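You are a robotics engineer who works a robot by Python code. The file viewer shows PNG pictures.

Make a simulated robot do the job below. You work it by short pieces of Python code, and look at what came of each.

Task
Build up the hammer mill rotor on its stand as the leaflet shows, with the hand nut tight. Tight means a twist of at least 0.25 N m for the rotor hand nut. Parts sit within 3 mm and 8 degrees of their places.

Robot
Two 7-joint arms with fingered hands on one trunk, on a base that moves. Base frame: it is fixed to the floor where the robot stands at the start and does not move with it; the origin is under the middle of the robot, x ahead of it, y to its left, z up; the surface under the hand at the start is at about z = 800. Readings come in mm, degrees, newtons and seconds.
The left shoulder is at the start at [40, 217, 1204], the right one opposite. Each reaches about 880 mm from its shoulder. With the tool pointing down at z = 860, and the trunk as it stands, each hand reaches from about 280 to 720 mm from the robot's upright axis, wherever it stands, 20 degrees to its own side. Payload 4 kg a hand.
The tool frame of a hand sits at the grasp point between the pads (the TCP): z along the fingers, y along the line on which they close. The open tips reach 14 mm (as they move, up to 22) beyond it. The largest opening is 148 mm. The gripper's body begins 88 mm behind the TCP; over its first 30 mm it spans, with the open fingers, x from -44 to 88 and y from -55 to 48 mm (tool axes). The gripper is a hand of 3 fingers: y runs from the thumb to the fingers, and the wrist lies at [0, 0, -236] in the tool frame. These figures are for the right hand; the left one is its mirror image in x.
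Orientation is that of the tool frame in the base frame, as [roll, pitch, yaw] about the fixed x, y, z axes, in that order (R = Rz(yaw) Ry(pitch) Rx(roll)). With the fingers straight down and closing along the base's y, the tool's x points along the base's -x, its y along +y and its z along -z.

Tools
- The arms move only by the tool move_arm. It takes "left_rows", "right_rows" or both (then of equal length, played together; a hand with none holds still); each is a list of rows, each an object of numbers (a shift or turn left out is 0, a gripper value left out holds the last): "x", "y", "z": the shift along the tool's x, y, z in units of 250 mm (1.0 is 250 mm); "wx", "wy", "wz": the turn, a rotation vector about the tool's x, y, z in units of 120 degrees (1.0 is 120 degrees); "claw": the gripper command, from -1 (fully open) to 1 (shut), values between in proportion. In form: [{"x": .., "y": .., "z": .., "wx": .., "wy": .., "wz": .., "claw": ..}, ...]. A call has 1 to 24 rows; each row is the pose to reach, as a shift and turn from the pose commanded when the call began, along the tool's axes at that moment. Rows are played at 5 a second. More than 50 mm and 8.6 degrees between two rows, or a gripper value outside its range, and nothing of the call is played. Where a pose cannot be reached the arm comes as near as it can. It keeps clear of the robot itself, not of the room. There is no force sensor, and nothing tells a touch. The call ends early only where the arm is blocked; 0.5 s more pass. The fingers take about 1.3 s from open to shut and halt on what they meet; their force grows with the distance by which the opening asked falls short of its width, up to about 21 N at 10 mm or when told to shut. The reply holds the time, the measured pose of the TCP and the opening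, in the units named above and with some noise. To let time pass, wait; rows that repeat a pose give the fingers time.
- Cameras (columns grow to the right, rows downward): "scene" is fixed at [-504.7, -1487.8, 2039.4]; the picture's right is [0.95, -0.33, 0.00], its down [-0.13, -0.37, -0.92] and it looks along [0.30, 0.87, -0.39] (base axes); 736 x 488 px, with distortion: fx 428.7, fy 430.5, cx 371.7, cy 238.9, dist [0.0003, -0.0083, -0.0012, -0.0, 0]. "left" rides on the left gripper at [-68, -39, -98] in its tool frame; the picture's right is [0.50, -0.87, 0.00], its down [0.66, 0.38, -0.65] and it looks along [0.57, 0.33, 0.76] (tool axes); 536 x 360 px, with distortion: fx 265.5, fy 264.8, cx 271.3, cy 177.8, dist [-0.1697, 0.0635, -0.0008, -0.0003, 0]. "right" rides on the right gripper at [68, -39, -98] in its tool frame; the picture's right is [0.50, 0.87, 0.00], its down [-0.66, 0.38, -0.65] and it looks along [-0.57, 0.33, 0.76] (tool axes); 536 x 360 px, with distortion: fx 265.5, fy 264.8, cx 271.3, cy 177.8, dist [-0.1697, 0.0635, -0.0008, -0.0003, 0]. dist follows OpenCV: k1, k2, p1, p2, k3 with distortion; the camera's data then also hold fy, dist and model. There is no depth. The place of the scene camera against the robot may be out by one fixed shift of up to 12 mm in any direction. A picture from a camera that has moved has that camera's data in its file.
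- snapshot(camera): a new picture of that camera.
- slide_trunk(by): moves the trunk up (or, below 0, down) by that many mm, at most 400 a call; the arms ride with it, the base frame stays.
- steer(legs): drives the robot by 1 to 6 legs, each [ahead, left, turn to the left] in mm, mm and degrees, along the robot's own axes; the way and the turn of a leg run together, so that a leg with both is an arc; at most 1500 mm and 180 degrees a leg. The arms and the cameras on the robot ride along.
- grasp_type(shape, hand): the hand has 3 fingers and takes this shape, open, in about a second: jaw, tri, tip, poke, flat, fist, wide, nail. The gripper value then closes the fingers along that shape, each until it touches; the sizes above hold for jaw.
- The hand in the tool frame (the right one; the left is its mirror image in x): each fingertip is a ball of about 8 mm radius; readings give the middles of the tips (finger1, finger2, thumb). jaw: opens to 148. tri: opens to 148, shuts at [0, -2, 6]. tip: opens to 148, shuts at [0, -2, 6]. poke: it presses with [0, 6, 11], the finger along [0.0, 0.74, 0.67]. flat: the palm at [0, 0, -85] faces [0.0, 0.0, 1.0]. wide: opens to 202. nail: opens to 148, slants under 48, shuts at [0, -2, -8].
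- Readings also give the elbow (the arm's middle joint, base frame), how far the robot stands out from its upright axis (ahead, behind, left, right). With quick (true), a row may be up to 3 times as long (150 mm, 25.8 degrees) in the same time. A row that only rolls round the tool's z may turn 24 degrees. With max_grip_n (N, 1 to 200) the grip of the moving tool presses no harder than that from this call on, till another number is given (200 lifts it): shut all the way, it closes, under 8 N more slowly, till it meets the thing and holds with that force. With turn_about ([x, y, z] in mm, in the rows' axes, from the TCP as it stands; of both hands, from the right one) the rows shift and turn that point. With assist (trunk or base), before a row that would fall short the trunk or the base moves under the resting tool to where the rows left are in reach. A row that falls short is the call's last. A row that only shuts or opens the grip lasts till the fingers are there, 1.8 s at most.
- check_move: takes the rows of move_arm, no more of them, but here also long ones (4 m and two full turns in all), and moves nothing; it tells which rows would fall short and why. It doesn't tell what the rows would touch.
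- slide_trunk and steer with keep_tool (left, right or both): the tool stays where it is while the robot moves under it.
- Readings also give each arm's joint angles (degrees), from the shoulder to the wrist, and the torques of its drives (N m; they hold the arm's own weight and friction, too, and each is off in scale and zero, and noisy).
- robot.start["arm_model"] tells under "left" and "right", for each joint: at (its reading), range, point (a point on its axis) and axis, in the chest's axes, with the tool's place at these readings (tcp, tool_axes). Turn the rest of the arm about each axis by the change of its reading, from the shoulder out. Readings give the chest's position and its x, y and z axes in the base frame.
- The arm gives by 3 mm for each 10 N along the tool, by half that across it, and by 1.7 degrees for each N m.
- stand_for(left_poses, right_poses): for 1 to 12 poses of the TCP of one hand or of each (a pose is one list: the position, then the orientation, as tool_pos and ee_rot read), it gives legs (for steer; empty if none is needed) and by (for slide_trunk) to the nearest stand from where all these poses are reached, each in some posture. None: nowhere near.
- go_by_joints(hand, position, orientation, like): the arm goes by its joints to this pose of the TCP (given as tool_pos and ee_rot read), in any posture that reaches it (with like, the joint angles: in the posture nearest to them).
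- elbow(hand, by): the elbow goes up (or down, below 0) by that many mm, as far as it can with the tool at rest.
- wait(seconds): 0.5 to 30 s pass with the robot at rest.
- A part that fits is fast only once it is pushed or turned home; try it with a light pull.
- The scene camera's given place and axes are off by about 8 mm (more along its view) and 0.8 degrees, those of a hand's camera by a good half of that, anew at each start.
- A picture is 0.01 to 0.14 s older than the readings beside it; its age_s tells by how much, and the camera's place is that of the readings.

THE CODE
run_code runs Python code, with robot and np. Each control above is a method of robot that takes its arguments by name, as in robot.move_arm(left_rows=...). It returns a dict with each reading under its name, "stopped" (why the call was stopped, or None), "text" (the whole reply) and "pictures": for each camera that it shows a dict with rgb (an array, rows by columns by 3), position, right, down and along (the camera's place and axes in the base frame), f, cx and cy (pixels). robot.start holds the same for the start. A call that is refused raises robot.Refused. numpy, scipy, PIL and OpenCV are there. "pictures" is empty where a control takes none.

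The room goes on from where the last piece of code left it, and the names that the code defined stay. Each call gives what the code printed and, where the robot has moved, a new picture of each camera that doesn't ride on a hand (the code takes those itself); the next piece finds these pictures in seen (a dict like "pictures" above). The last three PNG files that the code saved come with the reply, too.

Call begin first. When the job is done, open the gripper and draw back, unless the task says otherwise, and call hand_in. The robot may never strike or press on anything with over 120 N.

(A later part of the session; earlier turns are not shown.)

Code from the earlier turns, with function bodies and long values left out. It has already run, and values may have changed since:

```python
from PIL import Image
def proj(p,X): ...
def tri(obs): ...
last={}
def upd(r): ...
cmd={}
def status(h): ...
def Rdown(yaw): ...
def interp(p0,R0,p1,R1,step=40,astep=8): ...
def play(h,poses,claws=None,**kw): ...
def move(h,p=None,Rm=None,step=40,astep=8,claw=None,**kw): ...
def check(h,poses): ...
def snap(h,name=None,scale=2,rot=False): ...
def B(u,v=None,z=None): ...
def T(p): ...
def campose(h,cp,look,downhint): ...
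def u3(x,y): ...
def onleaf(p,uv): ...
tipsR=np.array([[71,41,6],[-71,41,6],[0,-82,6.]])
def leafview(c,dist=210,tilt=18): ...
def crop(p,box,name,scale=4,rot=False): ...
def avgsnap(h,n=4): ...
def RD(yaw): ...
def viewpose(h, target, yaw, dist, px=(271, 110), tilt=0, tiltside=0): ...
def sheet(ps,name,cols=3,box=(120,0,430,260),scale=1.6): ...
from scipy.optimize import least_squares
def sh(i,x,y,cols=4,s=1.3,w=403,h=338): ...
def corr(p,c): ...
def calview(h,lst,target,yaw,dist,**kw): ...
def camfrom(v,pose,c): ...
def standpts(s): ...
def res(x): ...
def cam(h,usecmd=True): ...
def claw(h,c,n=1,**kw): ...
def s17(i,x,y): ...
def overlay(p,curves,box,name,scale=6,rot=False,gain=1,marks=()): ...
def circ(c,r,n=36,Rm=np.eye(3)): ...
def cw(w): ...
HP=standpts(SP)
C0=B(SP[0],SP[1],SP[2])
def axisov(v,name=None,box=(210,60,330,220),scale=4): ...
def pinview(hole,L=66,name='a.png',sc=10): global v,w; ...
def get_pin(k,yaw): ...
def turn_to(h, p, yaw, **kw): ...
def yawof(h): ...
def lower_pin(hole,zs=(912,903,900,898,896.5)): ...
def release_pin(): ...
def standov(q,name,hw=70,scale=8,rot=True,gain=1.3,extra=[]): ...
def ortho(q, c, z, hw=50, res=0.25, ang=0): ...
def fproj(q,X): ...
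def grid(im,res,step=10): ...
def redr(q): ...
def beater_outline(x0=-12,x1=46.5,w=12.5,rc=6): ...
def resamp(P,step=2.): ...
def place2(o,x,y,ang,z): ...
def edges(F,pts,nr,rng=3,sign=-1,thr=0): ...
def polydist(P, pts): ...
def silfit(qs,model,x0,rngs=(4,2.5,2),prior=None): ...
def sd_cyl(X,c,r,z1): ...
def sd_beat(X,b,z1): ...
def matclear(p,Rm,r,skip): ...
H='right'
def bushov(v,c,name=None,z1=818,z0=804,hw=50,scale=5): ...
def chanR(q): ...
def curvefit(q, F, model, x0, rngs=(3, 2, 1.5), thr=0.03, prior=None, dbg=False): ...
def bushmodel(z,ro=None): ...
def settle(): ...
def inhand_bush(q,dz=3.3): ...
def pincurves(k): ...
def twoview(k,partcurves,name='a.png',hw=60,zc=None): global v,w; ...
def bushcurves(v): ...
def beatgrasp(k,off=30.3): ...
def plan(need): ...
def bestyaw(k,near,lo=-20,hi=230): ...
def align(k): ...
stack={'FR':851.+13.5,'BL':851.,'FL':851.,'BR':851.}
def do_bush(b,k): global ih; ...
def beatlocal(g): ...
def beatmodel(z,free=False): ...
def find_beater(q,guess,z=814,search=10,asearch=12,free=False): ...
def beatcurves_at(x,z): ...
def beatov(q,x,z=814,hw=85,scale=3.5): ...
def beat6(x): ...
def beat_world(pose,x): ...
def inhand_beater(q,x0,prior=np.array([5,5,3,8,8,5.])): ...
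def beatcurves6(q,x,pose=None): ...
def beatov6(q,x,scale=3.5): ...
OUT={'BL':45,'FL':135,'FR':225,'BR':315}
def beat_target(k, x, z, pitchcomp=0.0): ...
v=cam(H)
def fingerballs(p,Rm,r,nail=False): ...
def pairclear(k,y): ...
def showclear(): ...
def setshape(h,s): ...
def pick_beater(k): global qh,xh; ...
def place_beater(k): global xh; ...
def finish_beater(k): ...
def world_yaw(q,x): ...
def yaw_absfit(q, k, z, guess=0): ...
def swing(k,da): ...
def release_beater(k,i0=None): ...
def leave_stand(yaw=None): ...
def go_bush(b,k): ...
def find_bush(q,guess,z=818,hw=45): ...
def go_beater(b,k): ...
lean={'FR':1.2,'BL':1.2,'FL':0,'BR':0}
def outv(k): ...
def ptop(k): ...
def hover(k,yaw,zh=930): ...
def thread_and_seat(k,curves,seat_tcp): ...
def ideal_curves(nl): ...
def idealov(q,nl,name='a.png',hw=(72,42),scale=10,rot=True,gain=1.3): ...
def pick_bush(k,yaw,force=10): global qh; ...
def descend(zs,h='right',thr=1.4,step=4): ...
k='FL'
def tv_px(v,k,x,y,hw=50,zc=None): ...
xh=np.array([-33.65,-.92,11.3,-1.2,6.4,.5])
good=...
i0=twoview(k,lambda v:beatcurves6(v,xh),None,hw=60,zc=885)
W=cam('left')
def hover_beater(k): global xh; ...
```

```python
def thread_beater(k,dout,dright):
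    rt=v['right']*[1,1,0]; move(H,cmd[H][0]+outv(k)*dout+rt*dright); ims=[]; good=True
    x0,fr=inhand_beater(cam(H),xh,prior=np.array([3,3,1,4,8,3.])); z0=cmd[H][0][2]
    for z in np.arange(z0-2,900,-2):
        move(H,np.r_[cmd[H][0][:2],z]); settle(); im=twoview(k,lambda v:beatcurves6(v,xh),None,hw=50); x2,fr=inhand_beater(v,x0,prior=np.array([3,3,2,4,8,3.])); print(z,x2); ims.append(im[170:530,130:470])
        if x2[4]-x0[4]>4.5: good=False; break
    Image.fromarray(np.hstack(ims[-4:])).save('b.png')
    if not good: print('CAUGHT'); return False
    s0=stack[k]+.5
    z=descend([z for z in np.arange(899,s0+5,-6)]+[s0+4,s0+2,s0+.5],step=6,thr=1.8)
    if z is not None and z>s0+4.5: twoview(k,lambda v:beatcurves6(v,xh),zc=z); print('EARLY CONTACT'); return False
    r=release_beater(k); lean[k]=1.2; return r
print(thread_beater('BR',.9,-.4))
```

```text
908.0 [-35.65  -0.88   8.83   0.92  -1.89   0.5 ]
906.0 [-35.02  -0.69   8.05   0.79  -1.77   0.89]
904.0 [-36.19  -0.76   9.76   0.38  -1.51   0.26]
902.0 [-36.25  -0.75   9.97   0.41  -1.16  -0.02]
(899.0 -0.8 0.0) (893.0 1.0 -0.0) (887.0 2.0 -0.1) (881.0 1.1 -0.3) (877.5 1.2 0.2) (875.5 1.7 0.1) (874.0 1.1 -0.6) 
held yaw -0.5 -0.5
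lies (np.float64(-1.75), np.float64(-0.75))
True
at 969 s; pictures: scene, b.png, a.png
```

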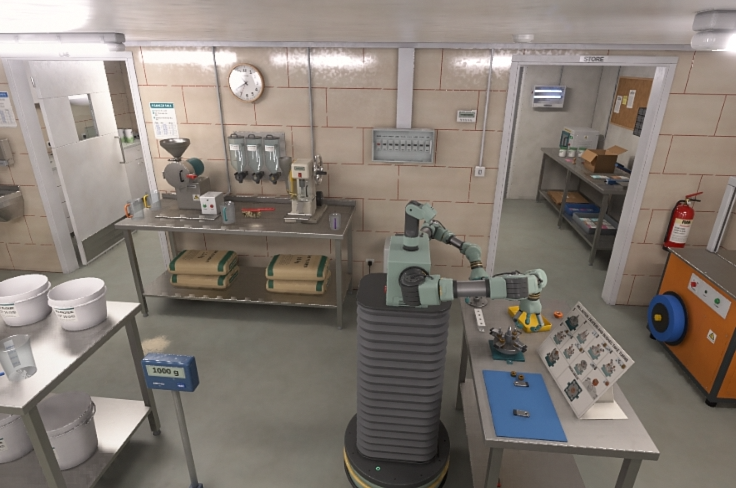

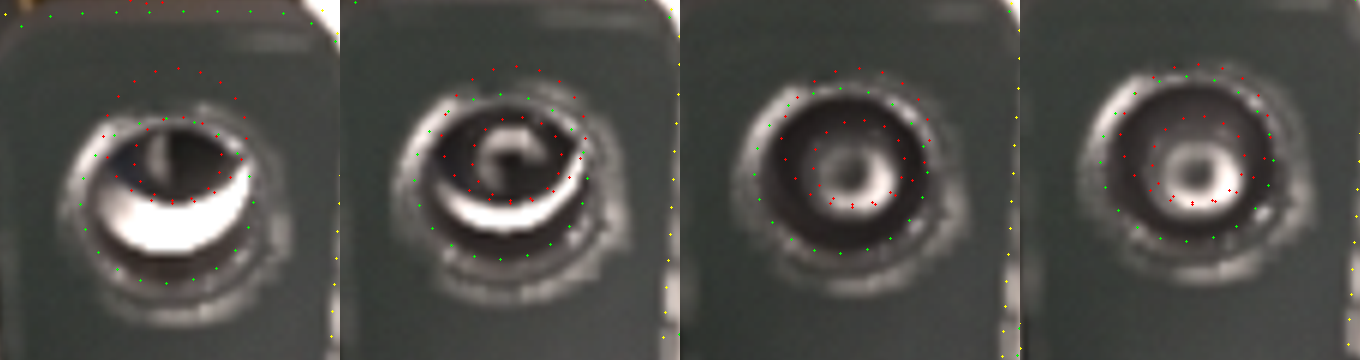

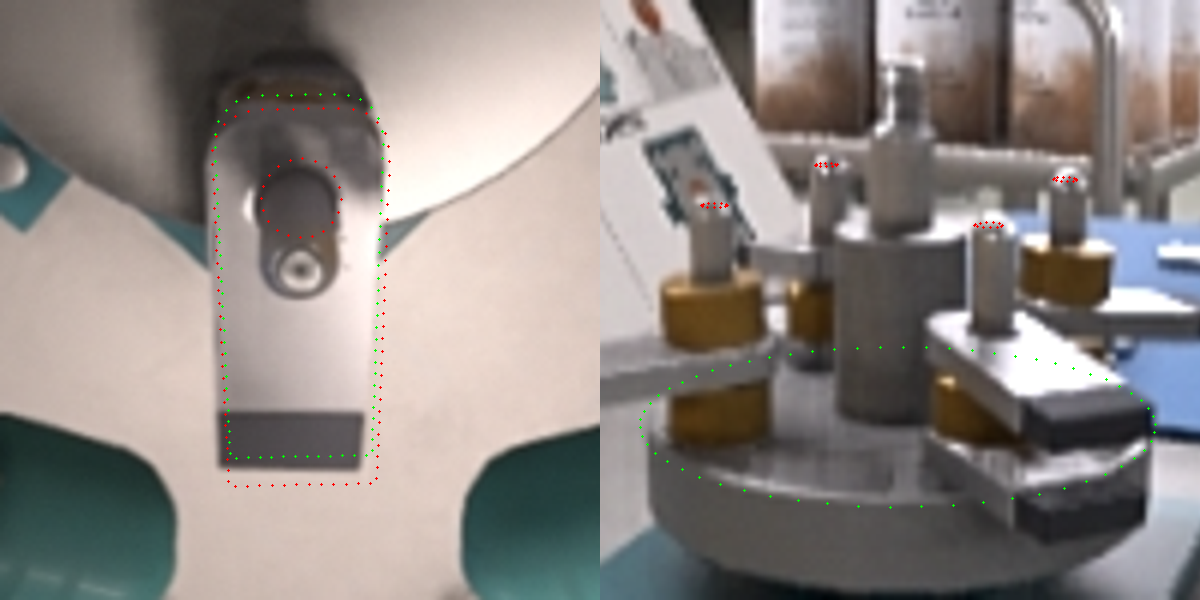

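```python
print(stack,lean); print(go_bush('b3','FL'))
```

```text
{'FR': 886.5, 'BL': 886.5, 'FL': 881.5, 'BR': 881.5} {'FR': 0, 'BL': 0, 'FL': 1.2, 'BR': 1.2}
b3 yaw 230 clear 3.7
seen b3 [627.68 -36.51  12.44   4.99] 0.91 1.0 moved [ 0.18 -1.21]
at depth [-0.73  0.42] 0.97 821.5
open 20.1
in hand [-0.7   0.48  3.3 ] 0.88 0.94
align [0.6 0.1]
(927.0 -1.5 0.0) (921.0 -0.1 0.4) (917.0 1.1 0.2) (912.0 1.0 -0.4) 
(905.0 -0.2 0.0) (900.5 0.6 0.1) (898.5 1.3 -0.3) (897.0 0.8 -0.0) (895.5 1.1 -0.7) (894.5 1.8 -1.8) contact
True
at 1005 s; pictures: scene, a.png
```

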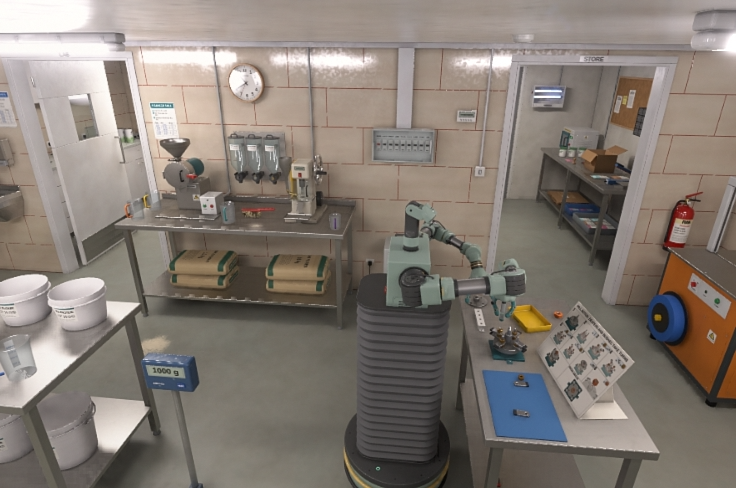

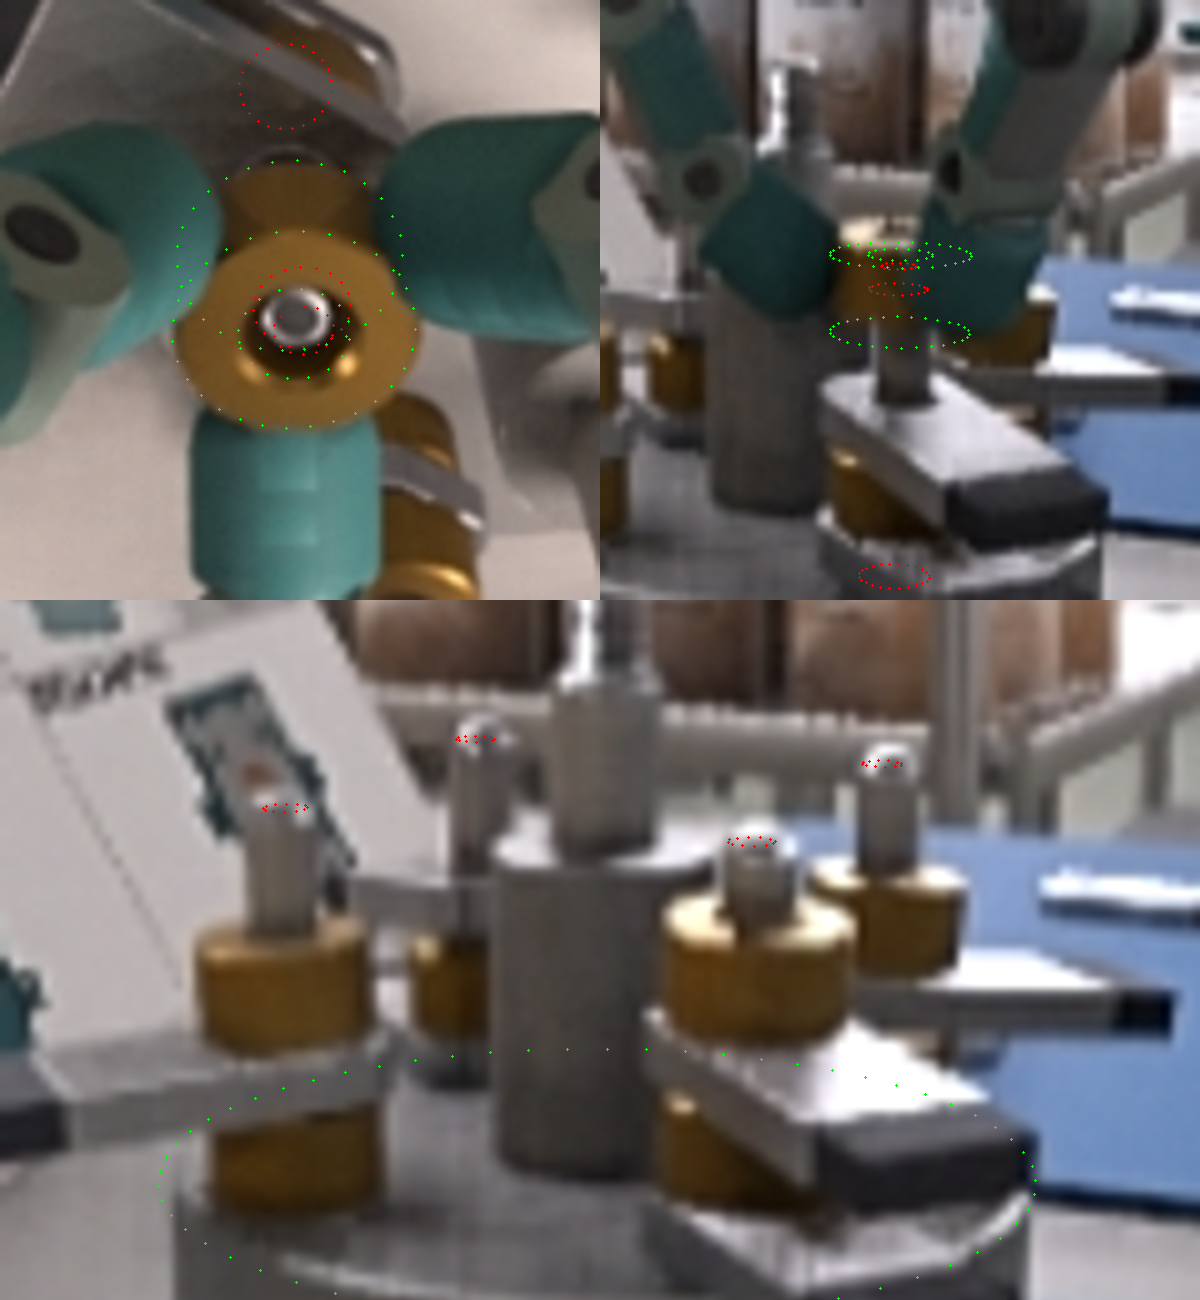

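```python
print(go_bush('b4','BR'))
```

```text
b4 yaw 60 clear 1.7
seen b4 [654.43 -53.15  12.18   5.18] 0.93 1.0 moved [-1.57  0.65]
at depth [0.66 0.06] 0.97 820.9
open 25.6
in hand [-1.58 -0.19  3.3 ] 0.78 0.82
align [0.97 0.36]
(927.0 -0.1 0.0) (921.0 -1.2 -0.0) (917.0 -0.6 0.4) (912.0 0.8 0.4) 
(905.0 -0.5 0.0) (900.5 -0.2 0.3) (898.5 -1.0 0.2) (897.0 0.2 -0.3) (895.5 1.1 -2.9) contact
True
at 1041 s; pictures: scene, a.png
```

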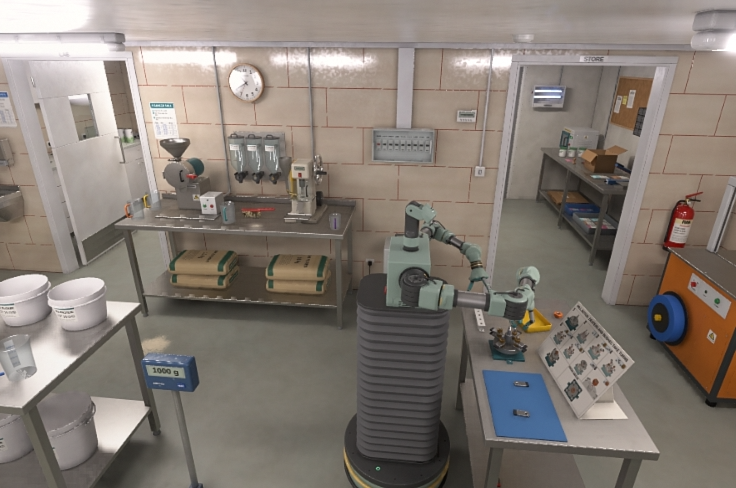

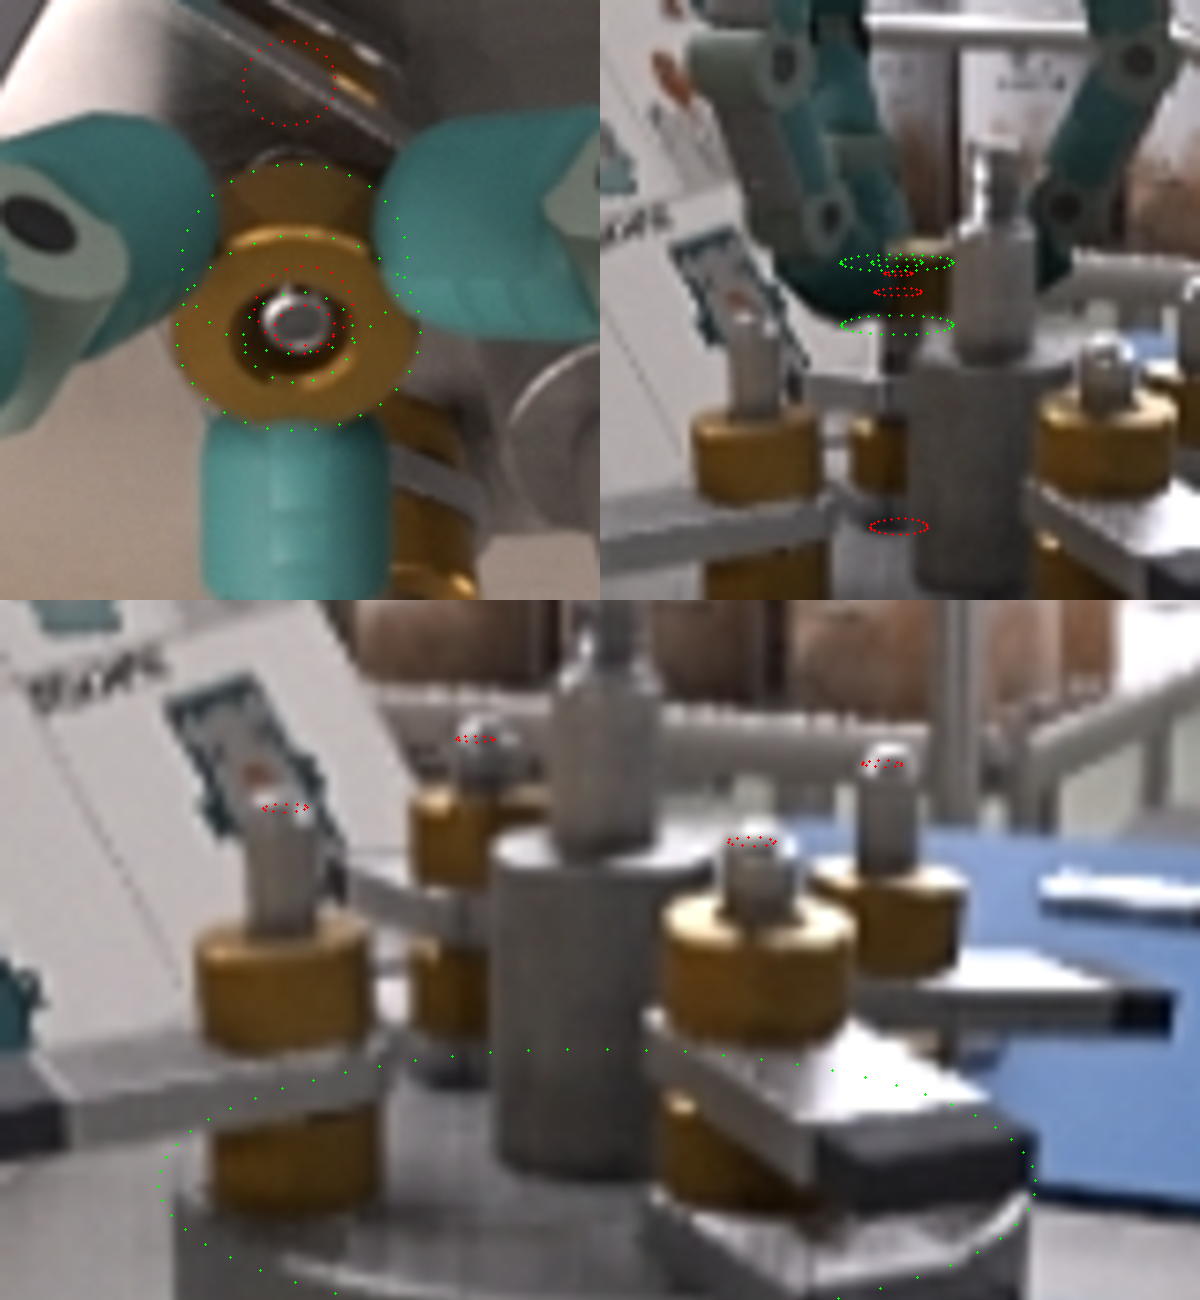

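```python
leave_stand(); claw(H,-1)
def topview(yaw=20,dist=215,tilt=26,px=(271,120)):
    p,Rm=viewpose(H,np.r_[C0[:2],880],yaw,dist,px=px,tilt=tilt); zmin=(p+tipsR@Rm.T)[:,2].min(); p[2]+=max(0,962-zmin)
    move(H,p,Rm); settle(); return cam(H)
q=topview(); status(H); idealov(q,dict(FR=3,BL=3,FL=4,BR=4),hw=(125,115),scale=4.5,rot=False,gain=1)
for k,z in(('FR',872.5),('BL',872.5),('FL',880.5),('BR',880.5)): print(k,yaw_absfit(q,k,z))
```

```text
right pos [ 648.8 -125.7 1005.1] rot [-166.3  -22.5  173. ] open 147.3 stopped None t 1047.3 q [  95.6  -16.6 -109.3   40.3 -119.3  135.7   73.5]
FR (np.float64(-1.5), np.float64(0.25))
BL (np.float64(-1.0), np.float64(-0.5))
FL (np.float64(2.75), np.float64(0.0))
BR (np.float64(-2.25), np.float64(-1.0))
at 1047 s; pictures: scene, a.png
```

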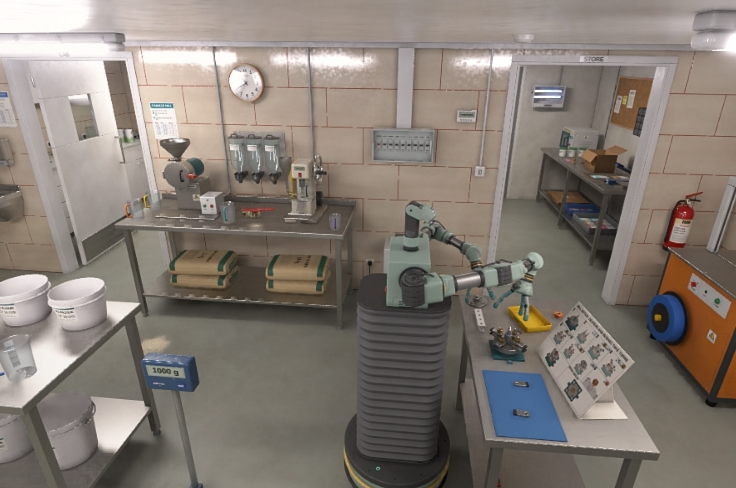

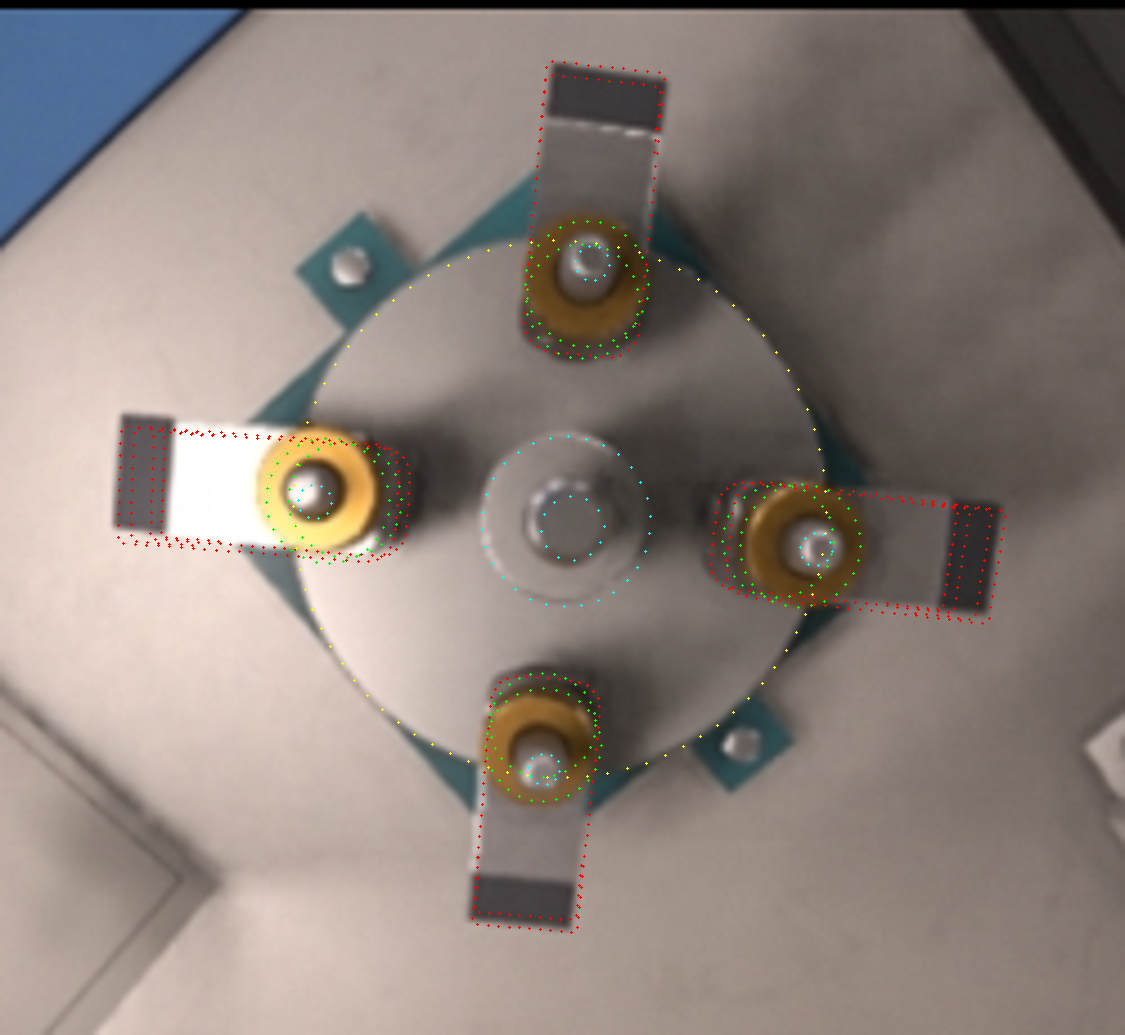

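```python
lean.update(FR=.7,BL=.7)
move(H,B(600,0,1000),RD(30)); 
if pick_beater('h4'): hover_beater('FR')
```

```text
seen h4 [ 629.01 -260.56  173.22] 0.96 1.0 moved [ 1.02 -1.01  0.29]
(816.0 0.4 0.0) (810.0 1.1 0.7) (807.0 0.3 0.2) (805.0 0.1 -1.3) 
at depth [-30.38   0.3   10.06   0.25   0.68  -0.05] 0.99
open 25.6 in hand [-35.02  -0.82   8.66   0.9   -1.62   0.3 ] 0.87
in hand now [-35.02  -0.92   8.3    0.52  -1.48   0.21] 0.5 25.8
hole bottom - nominal pin [-1.22 -0.18 60.81]
at 1079 s; pictures: scene, a.png
```

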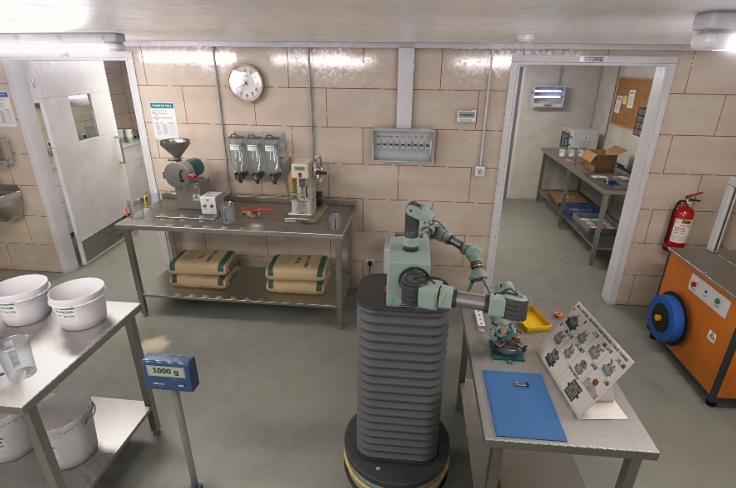

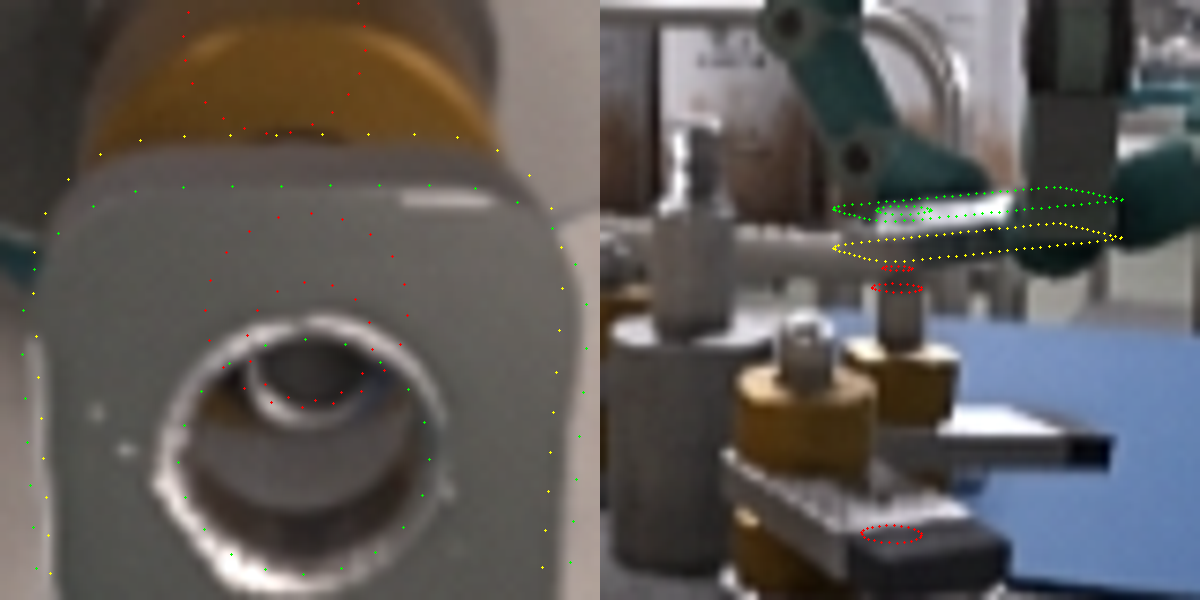

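```python
print(thread_beater('FR',0,.5))
```

```text
908.0 [-34.63  -0.91   7.3    0.58  -2.39   0.05]
906.0 [-34.63  -0.86   7.27   0.53  -2.46   0.03]
904.0 [-34.82  -0.84   7.73   0.66  -2.06   0.02]
902.0 [-34.9   -0.86   8.05   0.59  -1.5    0.08]
(899.0 -0.7 0.0) (893.0 -0.5 -0.1) (891.0 1.7 -0.5) (889.0 1.9 -0.7) (887.5 1.8 0.1) 
held yaw -0.25 0.25
lies (np.float64(-0.25), np.float64(0.25))
True
at 1095 s; pictures: scene, b.png, a.png
```

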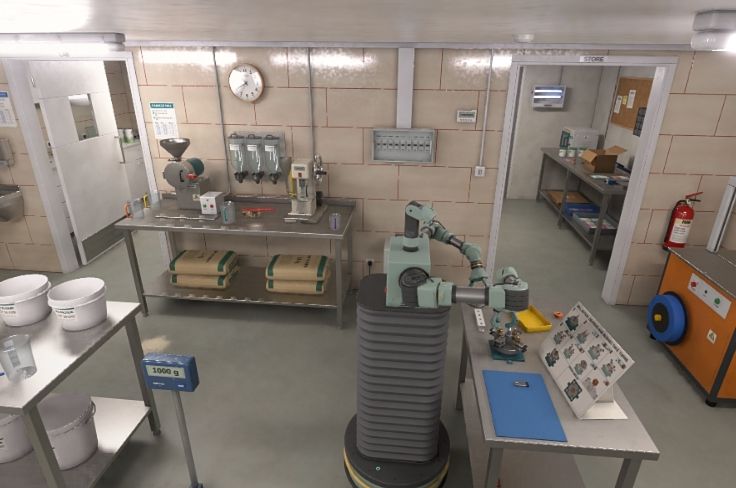

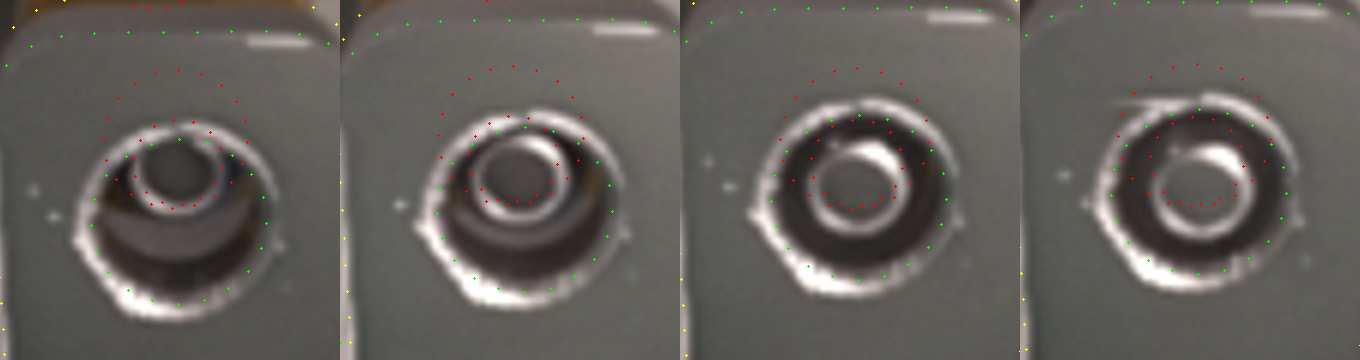

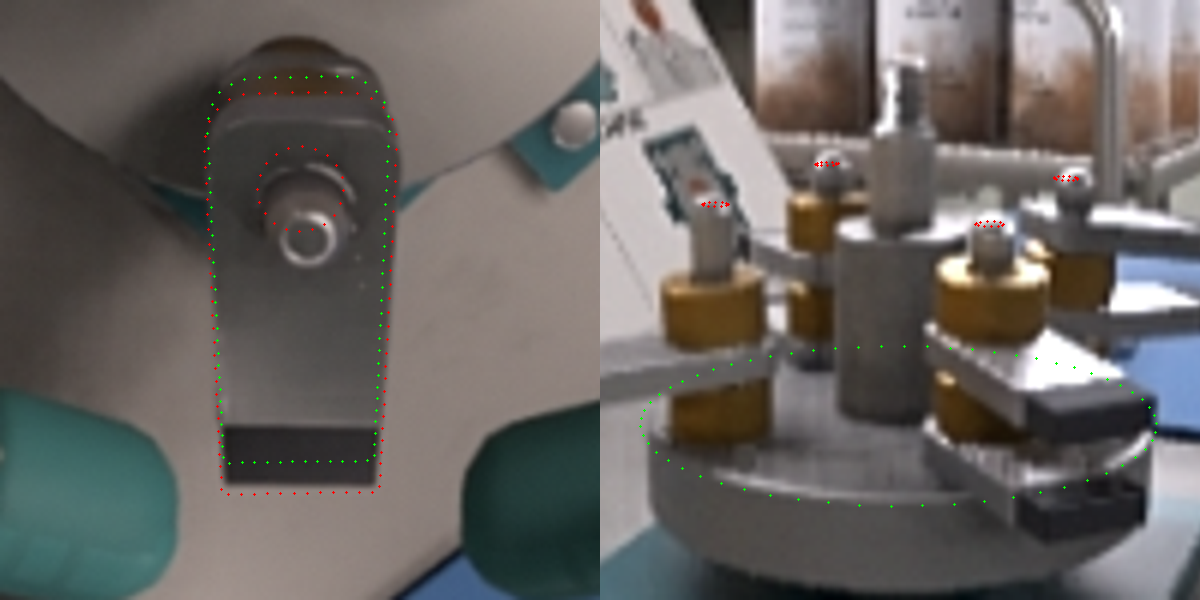

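```python
leave_stand(); turn_to(H,B(640,-80,950),40); p,y=beatgrasp('h0',31)
t=check(H,[(np.r_[p[:2],930],RD(5)),(np.r_[p[:2],930],RD(y)),(np.r_[p[:2],805],RD(y))]); print(t[:200])
if t.startswith('every') and pick_beater('h0'): hover_beater('BL')
```

```text
every row is in reach
right fingertips at the last pose, as now bent (base frame): [[562.0, -330.0, 813.0], [589.0, -367.0, 813.0], [544.0, -372.0, 813.0]]
seen h0 [630.31 -91.49   0.66] 0.99 1.0 moved [-0.18  0.08  0.25]
(816.0 0.8 0.0) (810.0 0.6 -0.5) (807.0 -0.5 -0.0) (805.0 0.8 -1.5) 
at depth [-30.98  -0.99   7.29  -0.41  -1.52   1.11] 0.97
open 26.4 in hand [-33.4   -0.43   3.47  -0.04  -7.01   1.58] 0.73
in hand now [-34.75  -1.12   7.69   0.72  -1.97   1.9 ] 0.65 26.3
hole bottom - nominal pin [-0.2  -0.51 58.09]
at 1126 s; pictures: scene, a.png
```

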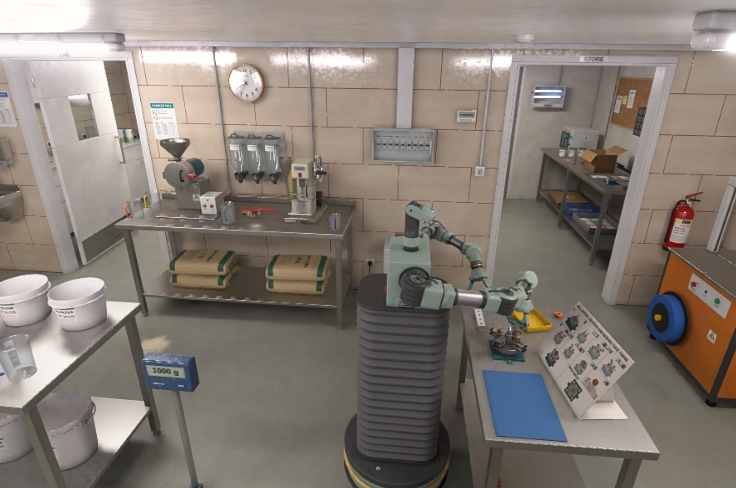

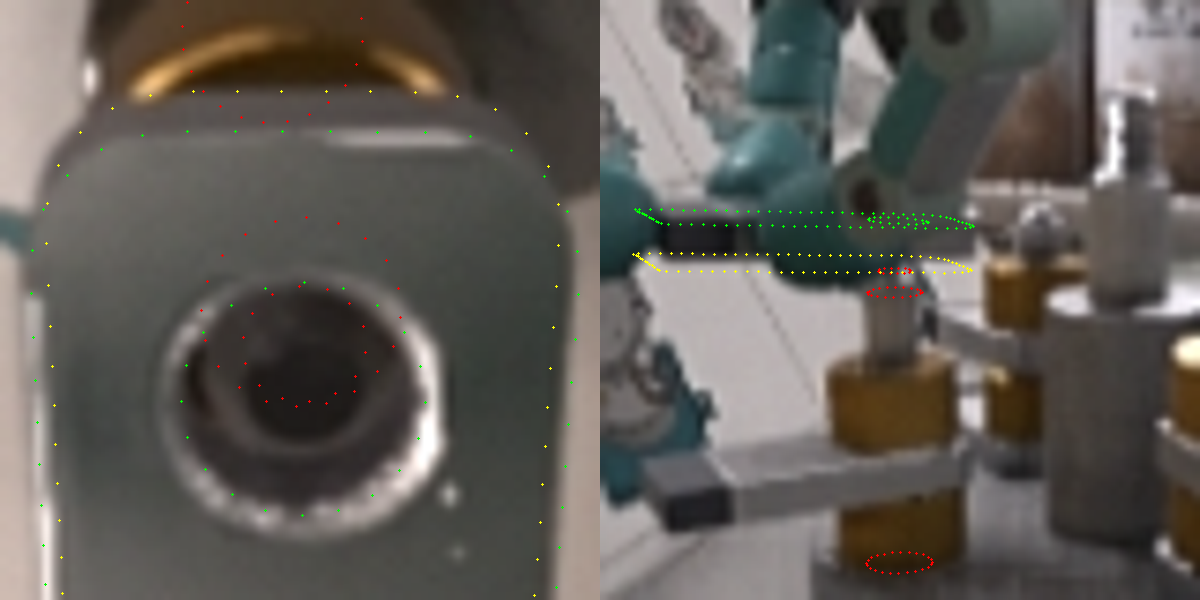

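```python
xh=np.array([-34.7,-1,7.3,.6,-2.5,1.])
print(thread_beater('BL',2.0,0))
```

```text
908.0 [-34.79  -1.01   6.8    1.    -3.53   1.26]
906.0 [-34.45  -0.74   7.37   0.45  -1.84   0.84]
904.0 [-34.46  -0.72   7.62   0.47  -1.45   0.81]
902.0 [-34.62  -0.68   7.21   0.36  -2.58   0.91]
(899.0 0.6 0.0) (893.0 0.9 -0.1) (891.0 1.0 -0.4) (889.0 2.1 0.1) (887.5 0.8 -0.7) 
held yaw 0.5 -0.75
lies (np.float64(0.0), np.float64(0.25))
True
at 1142 s; pictures: scene, b.png, a.png
```

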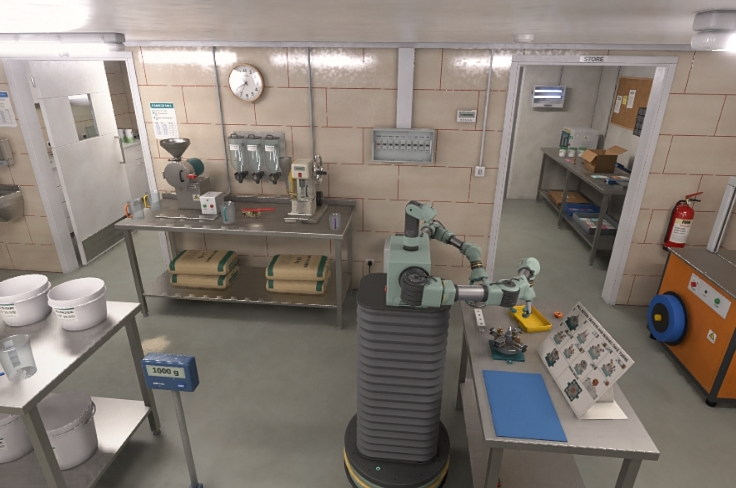

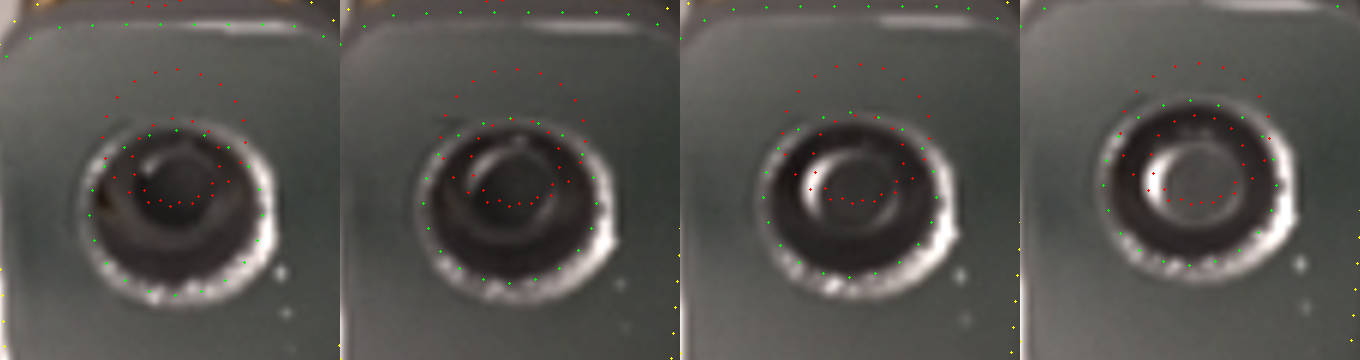

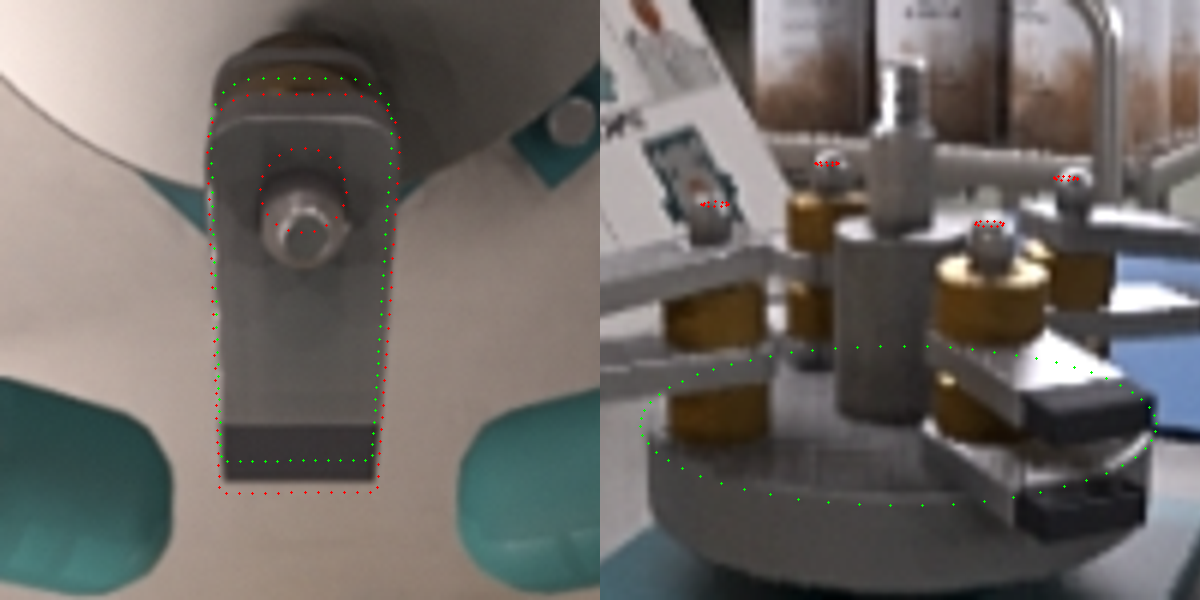

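```python
leave_stand(); setshape(H,'tri'); claw(H,-1); turn_to(H,B(580,-110,975),50)
obsR=campose('right',B(540,-190,950),B(631,140,925),[0,0,1]); print(T(obsR[0]+tipsR@obsR[1].T)); move('right',*obsR); status('right')
move('left',B(545,420,1000),RD(150)); 
dc=B(548,566,812); dv=[]
for yaw,dist,px,tl in[(150,220,(271,110),0),(210,220,(271,110),0),(90,220,(271,110),0),(20,220,(271,110),0),(60,200,(271,120),22)]:
    p,Rm=viewpose('left',dc,yaw,dist,px=px,tilt=tl); zmin=(p+tipsR@Rm.T)[:,2].min(); p[2]+=max(0,890-zmin)
    t=check('left',interp(*cmd['left'],p,Rm,200,30))
    if not t.startswith('every'): print('skip',yaw,t[:150]); continue
    move('left',p,Rm); settle(); status('left'); dv.append(cam('left'))
sheet(dv,'a.png',3,scale=1.7)
w=cam('right'); idealov(w,dict(FR=4,BL=4,FL=4,BR=4),'b.png',hw=(80,50),scale=9,gain=1.1);
```

```text
[[ 498.37  -74.79  902.9 ]
 [ 589.91   -9.85  989.89]
 [ 635.28 -112.56  902.94]]
right pos [ 493.  -302.4  935.7] rot [ 153.4   37.5 -169.1] open 147.7 stopped None t 1149.6 q [  52.2   64.9  -67.5  118.3 -100.5   54.2   72. ]
left pos [733.4 308.2 910. ] rot [179.9   0.1 -54.3] open 146.9 stopped None t 1153.4 q [  74.    78.5  -87.1  104.1 -124.3   93.7   58.3]
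left pos [715.8 296.2 911.5] rot [179.8   0.4   5.5] open 146.9 stopped None t 1156.1 q [  67.8   79.1  -80.2  108.6 -126.4   95.5  120.9]
left pos [749.  299.8 909.6] rot [-179.8   -0.3 -114.5] open 146.9 stopped None t 1160.2 q [  78.7   76.1  -92.2  100.7 -122.6   92.1   -2.2]
left pos [749.1 276.2 909.8] rot [-179.9   -0.3  175.9] open 146.9 stopped None t 1163.6 q [  82.3   73.4  -96.4  101.3 -122.1   91.8  -68.4]
left pos [720.5 287.7 926.4] rot [-168.3   18.7 -142.3] open 146.9 stopped None t 1166.0 q [  74.4   84.3  -92.4  127.7 -149.5   85.4   -3.5]
at 1166 s; pictures: scene, a.png, b.png
```

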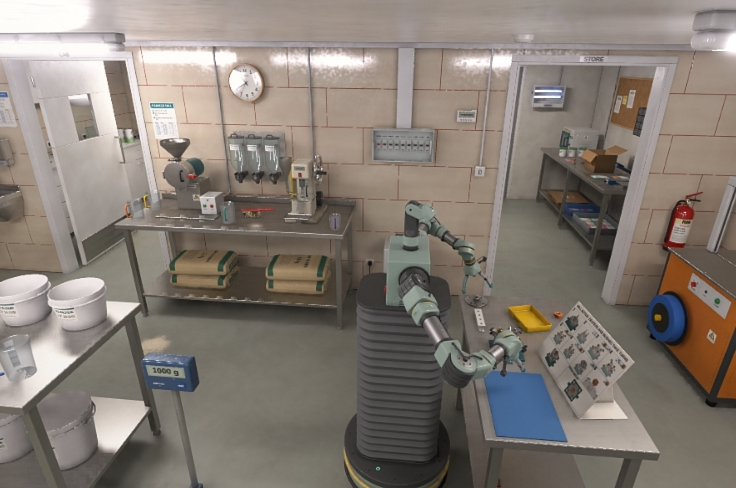

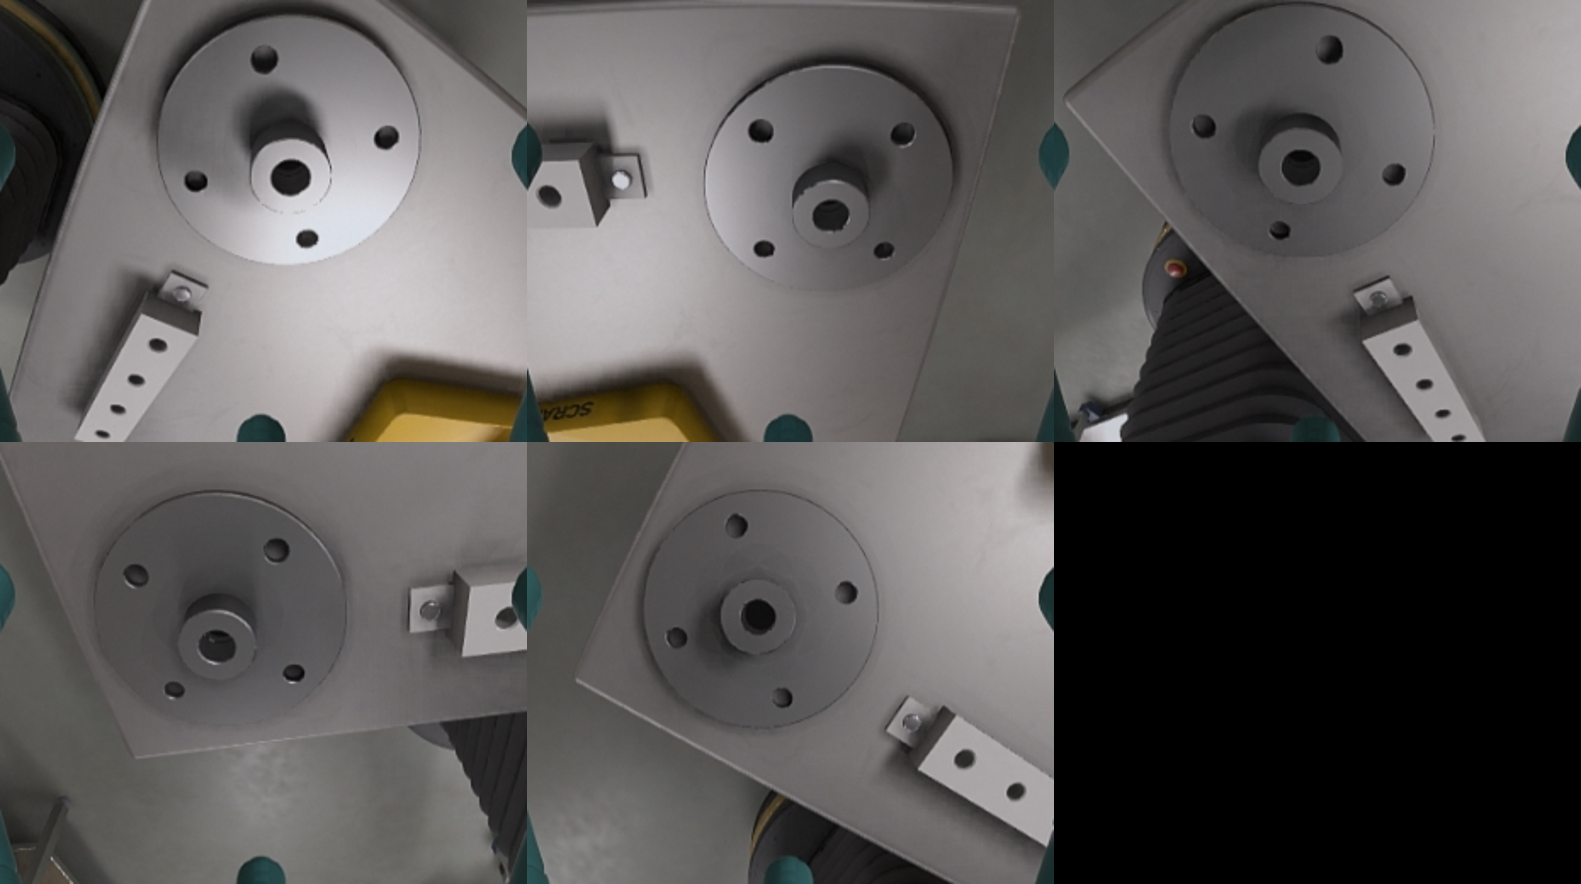

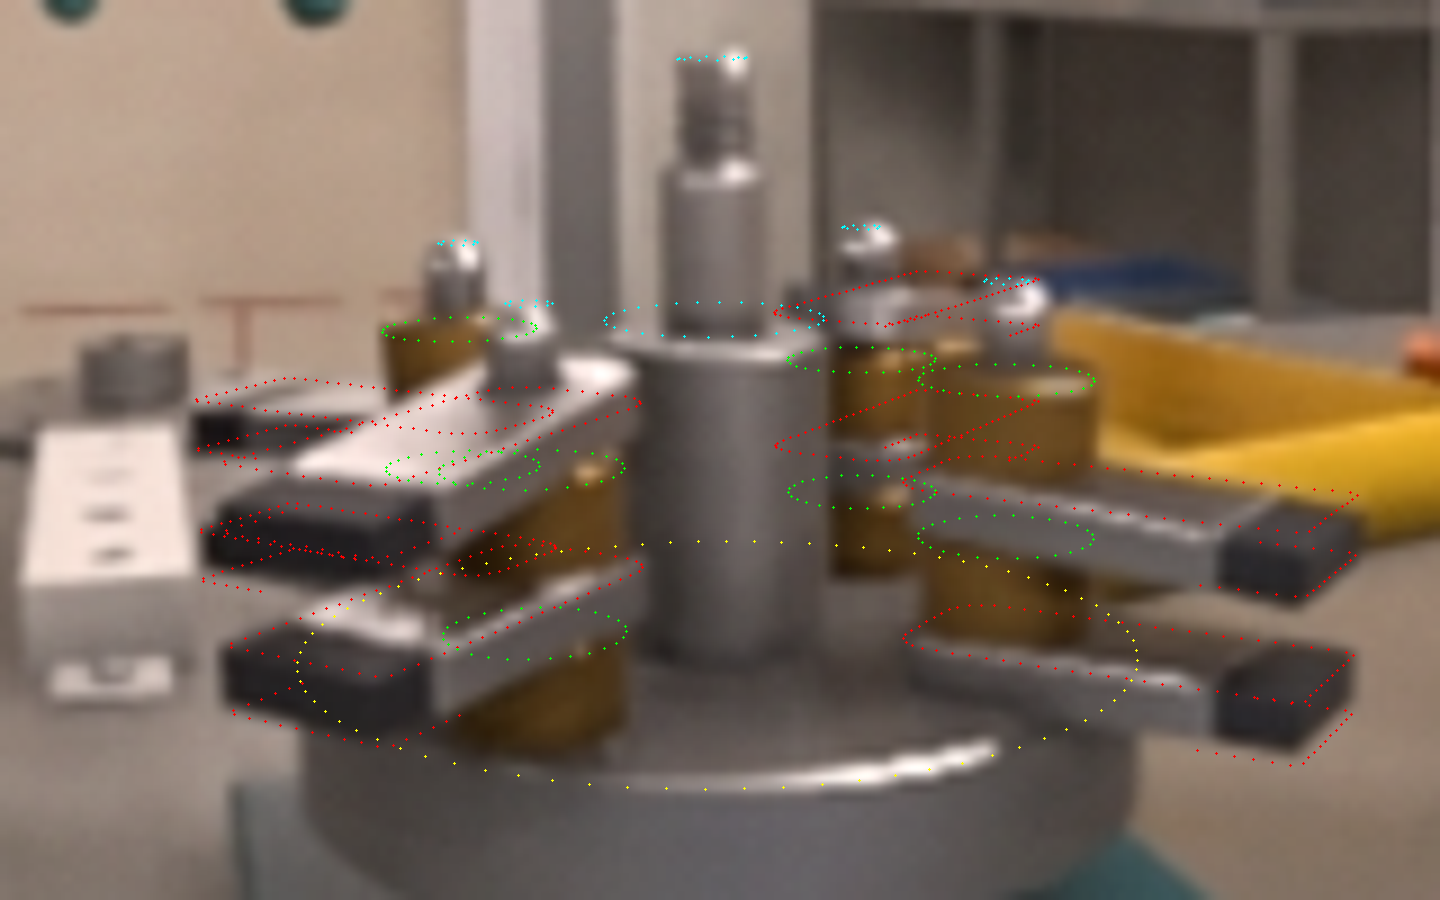

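```python
hp=[[(264,59),(386,137),(307,238),(196,181)],[(761,131),(903,134),(883,250),(763,248)],[(1329,49),(1393,174),(1279,230),(1203,126)],[(135,575),(276,549),(293,673),(174,689)],[(736,525),(846,592),(782,697),(676,637)]]
hub=[(291,176),(831,215),(1300,167),(217,647),(759,616)]
Xh,e=tri([(dv[i],s17(i,*hub[i])) for i in range(5)]);print('hub top',T(Xh),np.abs(e).max())
def res(x):
    r=[]
    for i in range(5):
        a=np.radians(x[3]+np.arange(4)*90); X=B(np.c_[x[0]+x[4]*np.cos(a),x[1]+x[4]*np.sin(a),np.full(4,x[2])]); uv=proj(dv[i],X)
        for xy in hp[i]: d=uv-s17(i,*xy); r+=list(d[np.linalg.norm(d,axis=1).argmin()])
    return r
o=least_squares(res,[*T(Xh)[:2],806,45,46]); DP=o.x; print(DP,np.abs(o.fun).max())
def disccurves(x,zt):
    c=B(x[0],x[1],x[2]); a=np.radians(x[3]+np.arange(4)*90)
    return [np.vstack([circ(c+B(x[4]*np.cos(t),x[4]*np.sin(t),0),5.6,16) for t in a]),circ(c,61.5,80),np.vstack([circ(np.r_[c[:2],zt],16,40),circ(np.r_[c[:2],zt],8,24),circ(c,16,40)])]
Image.fromarray(np.hstack([overlay(dv[i],disccurves(DP,T(Xh)[2]),(170,0,400,180),None,3.4) for i in(0,1)])).save('a.png')
```

```text
hub top [552.41 584.96 826.12] 1.1
[552.43 585.02 806.18  44.38  46.46] 0.9147695425550637
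at 1166 s; pictures: a.png
```

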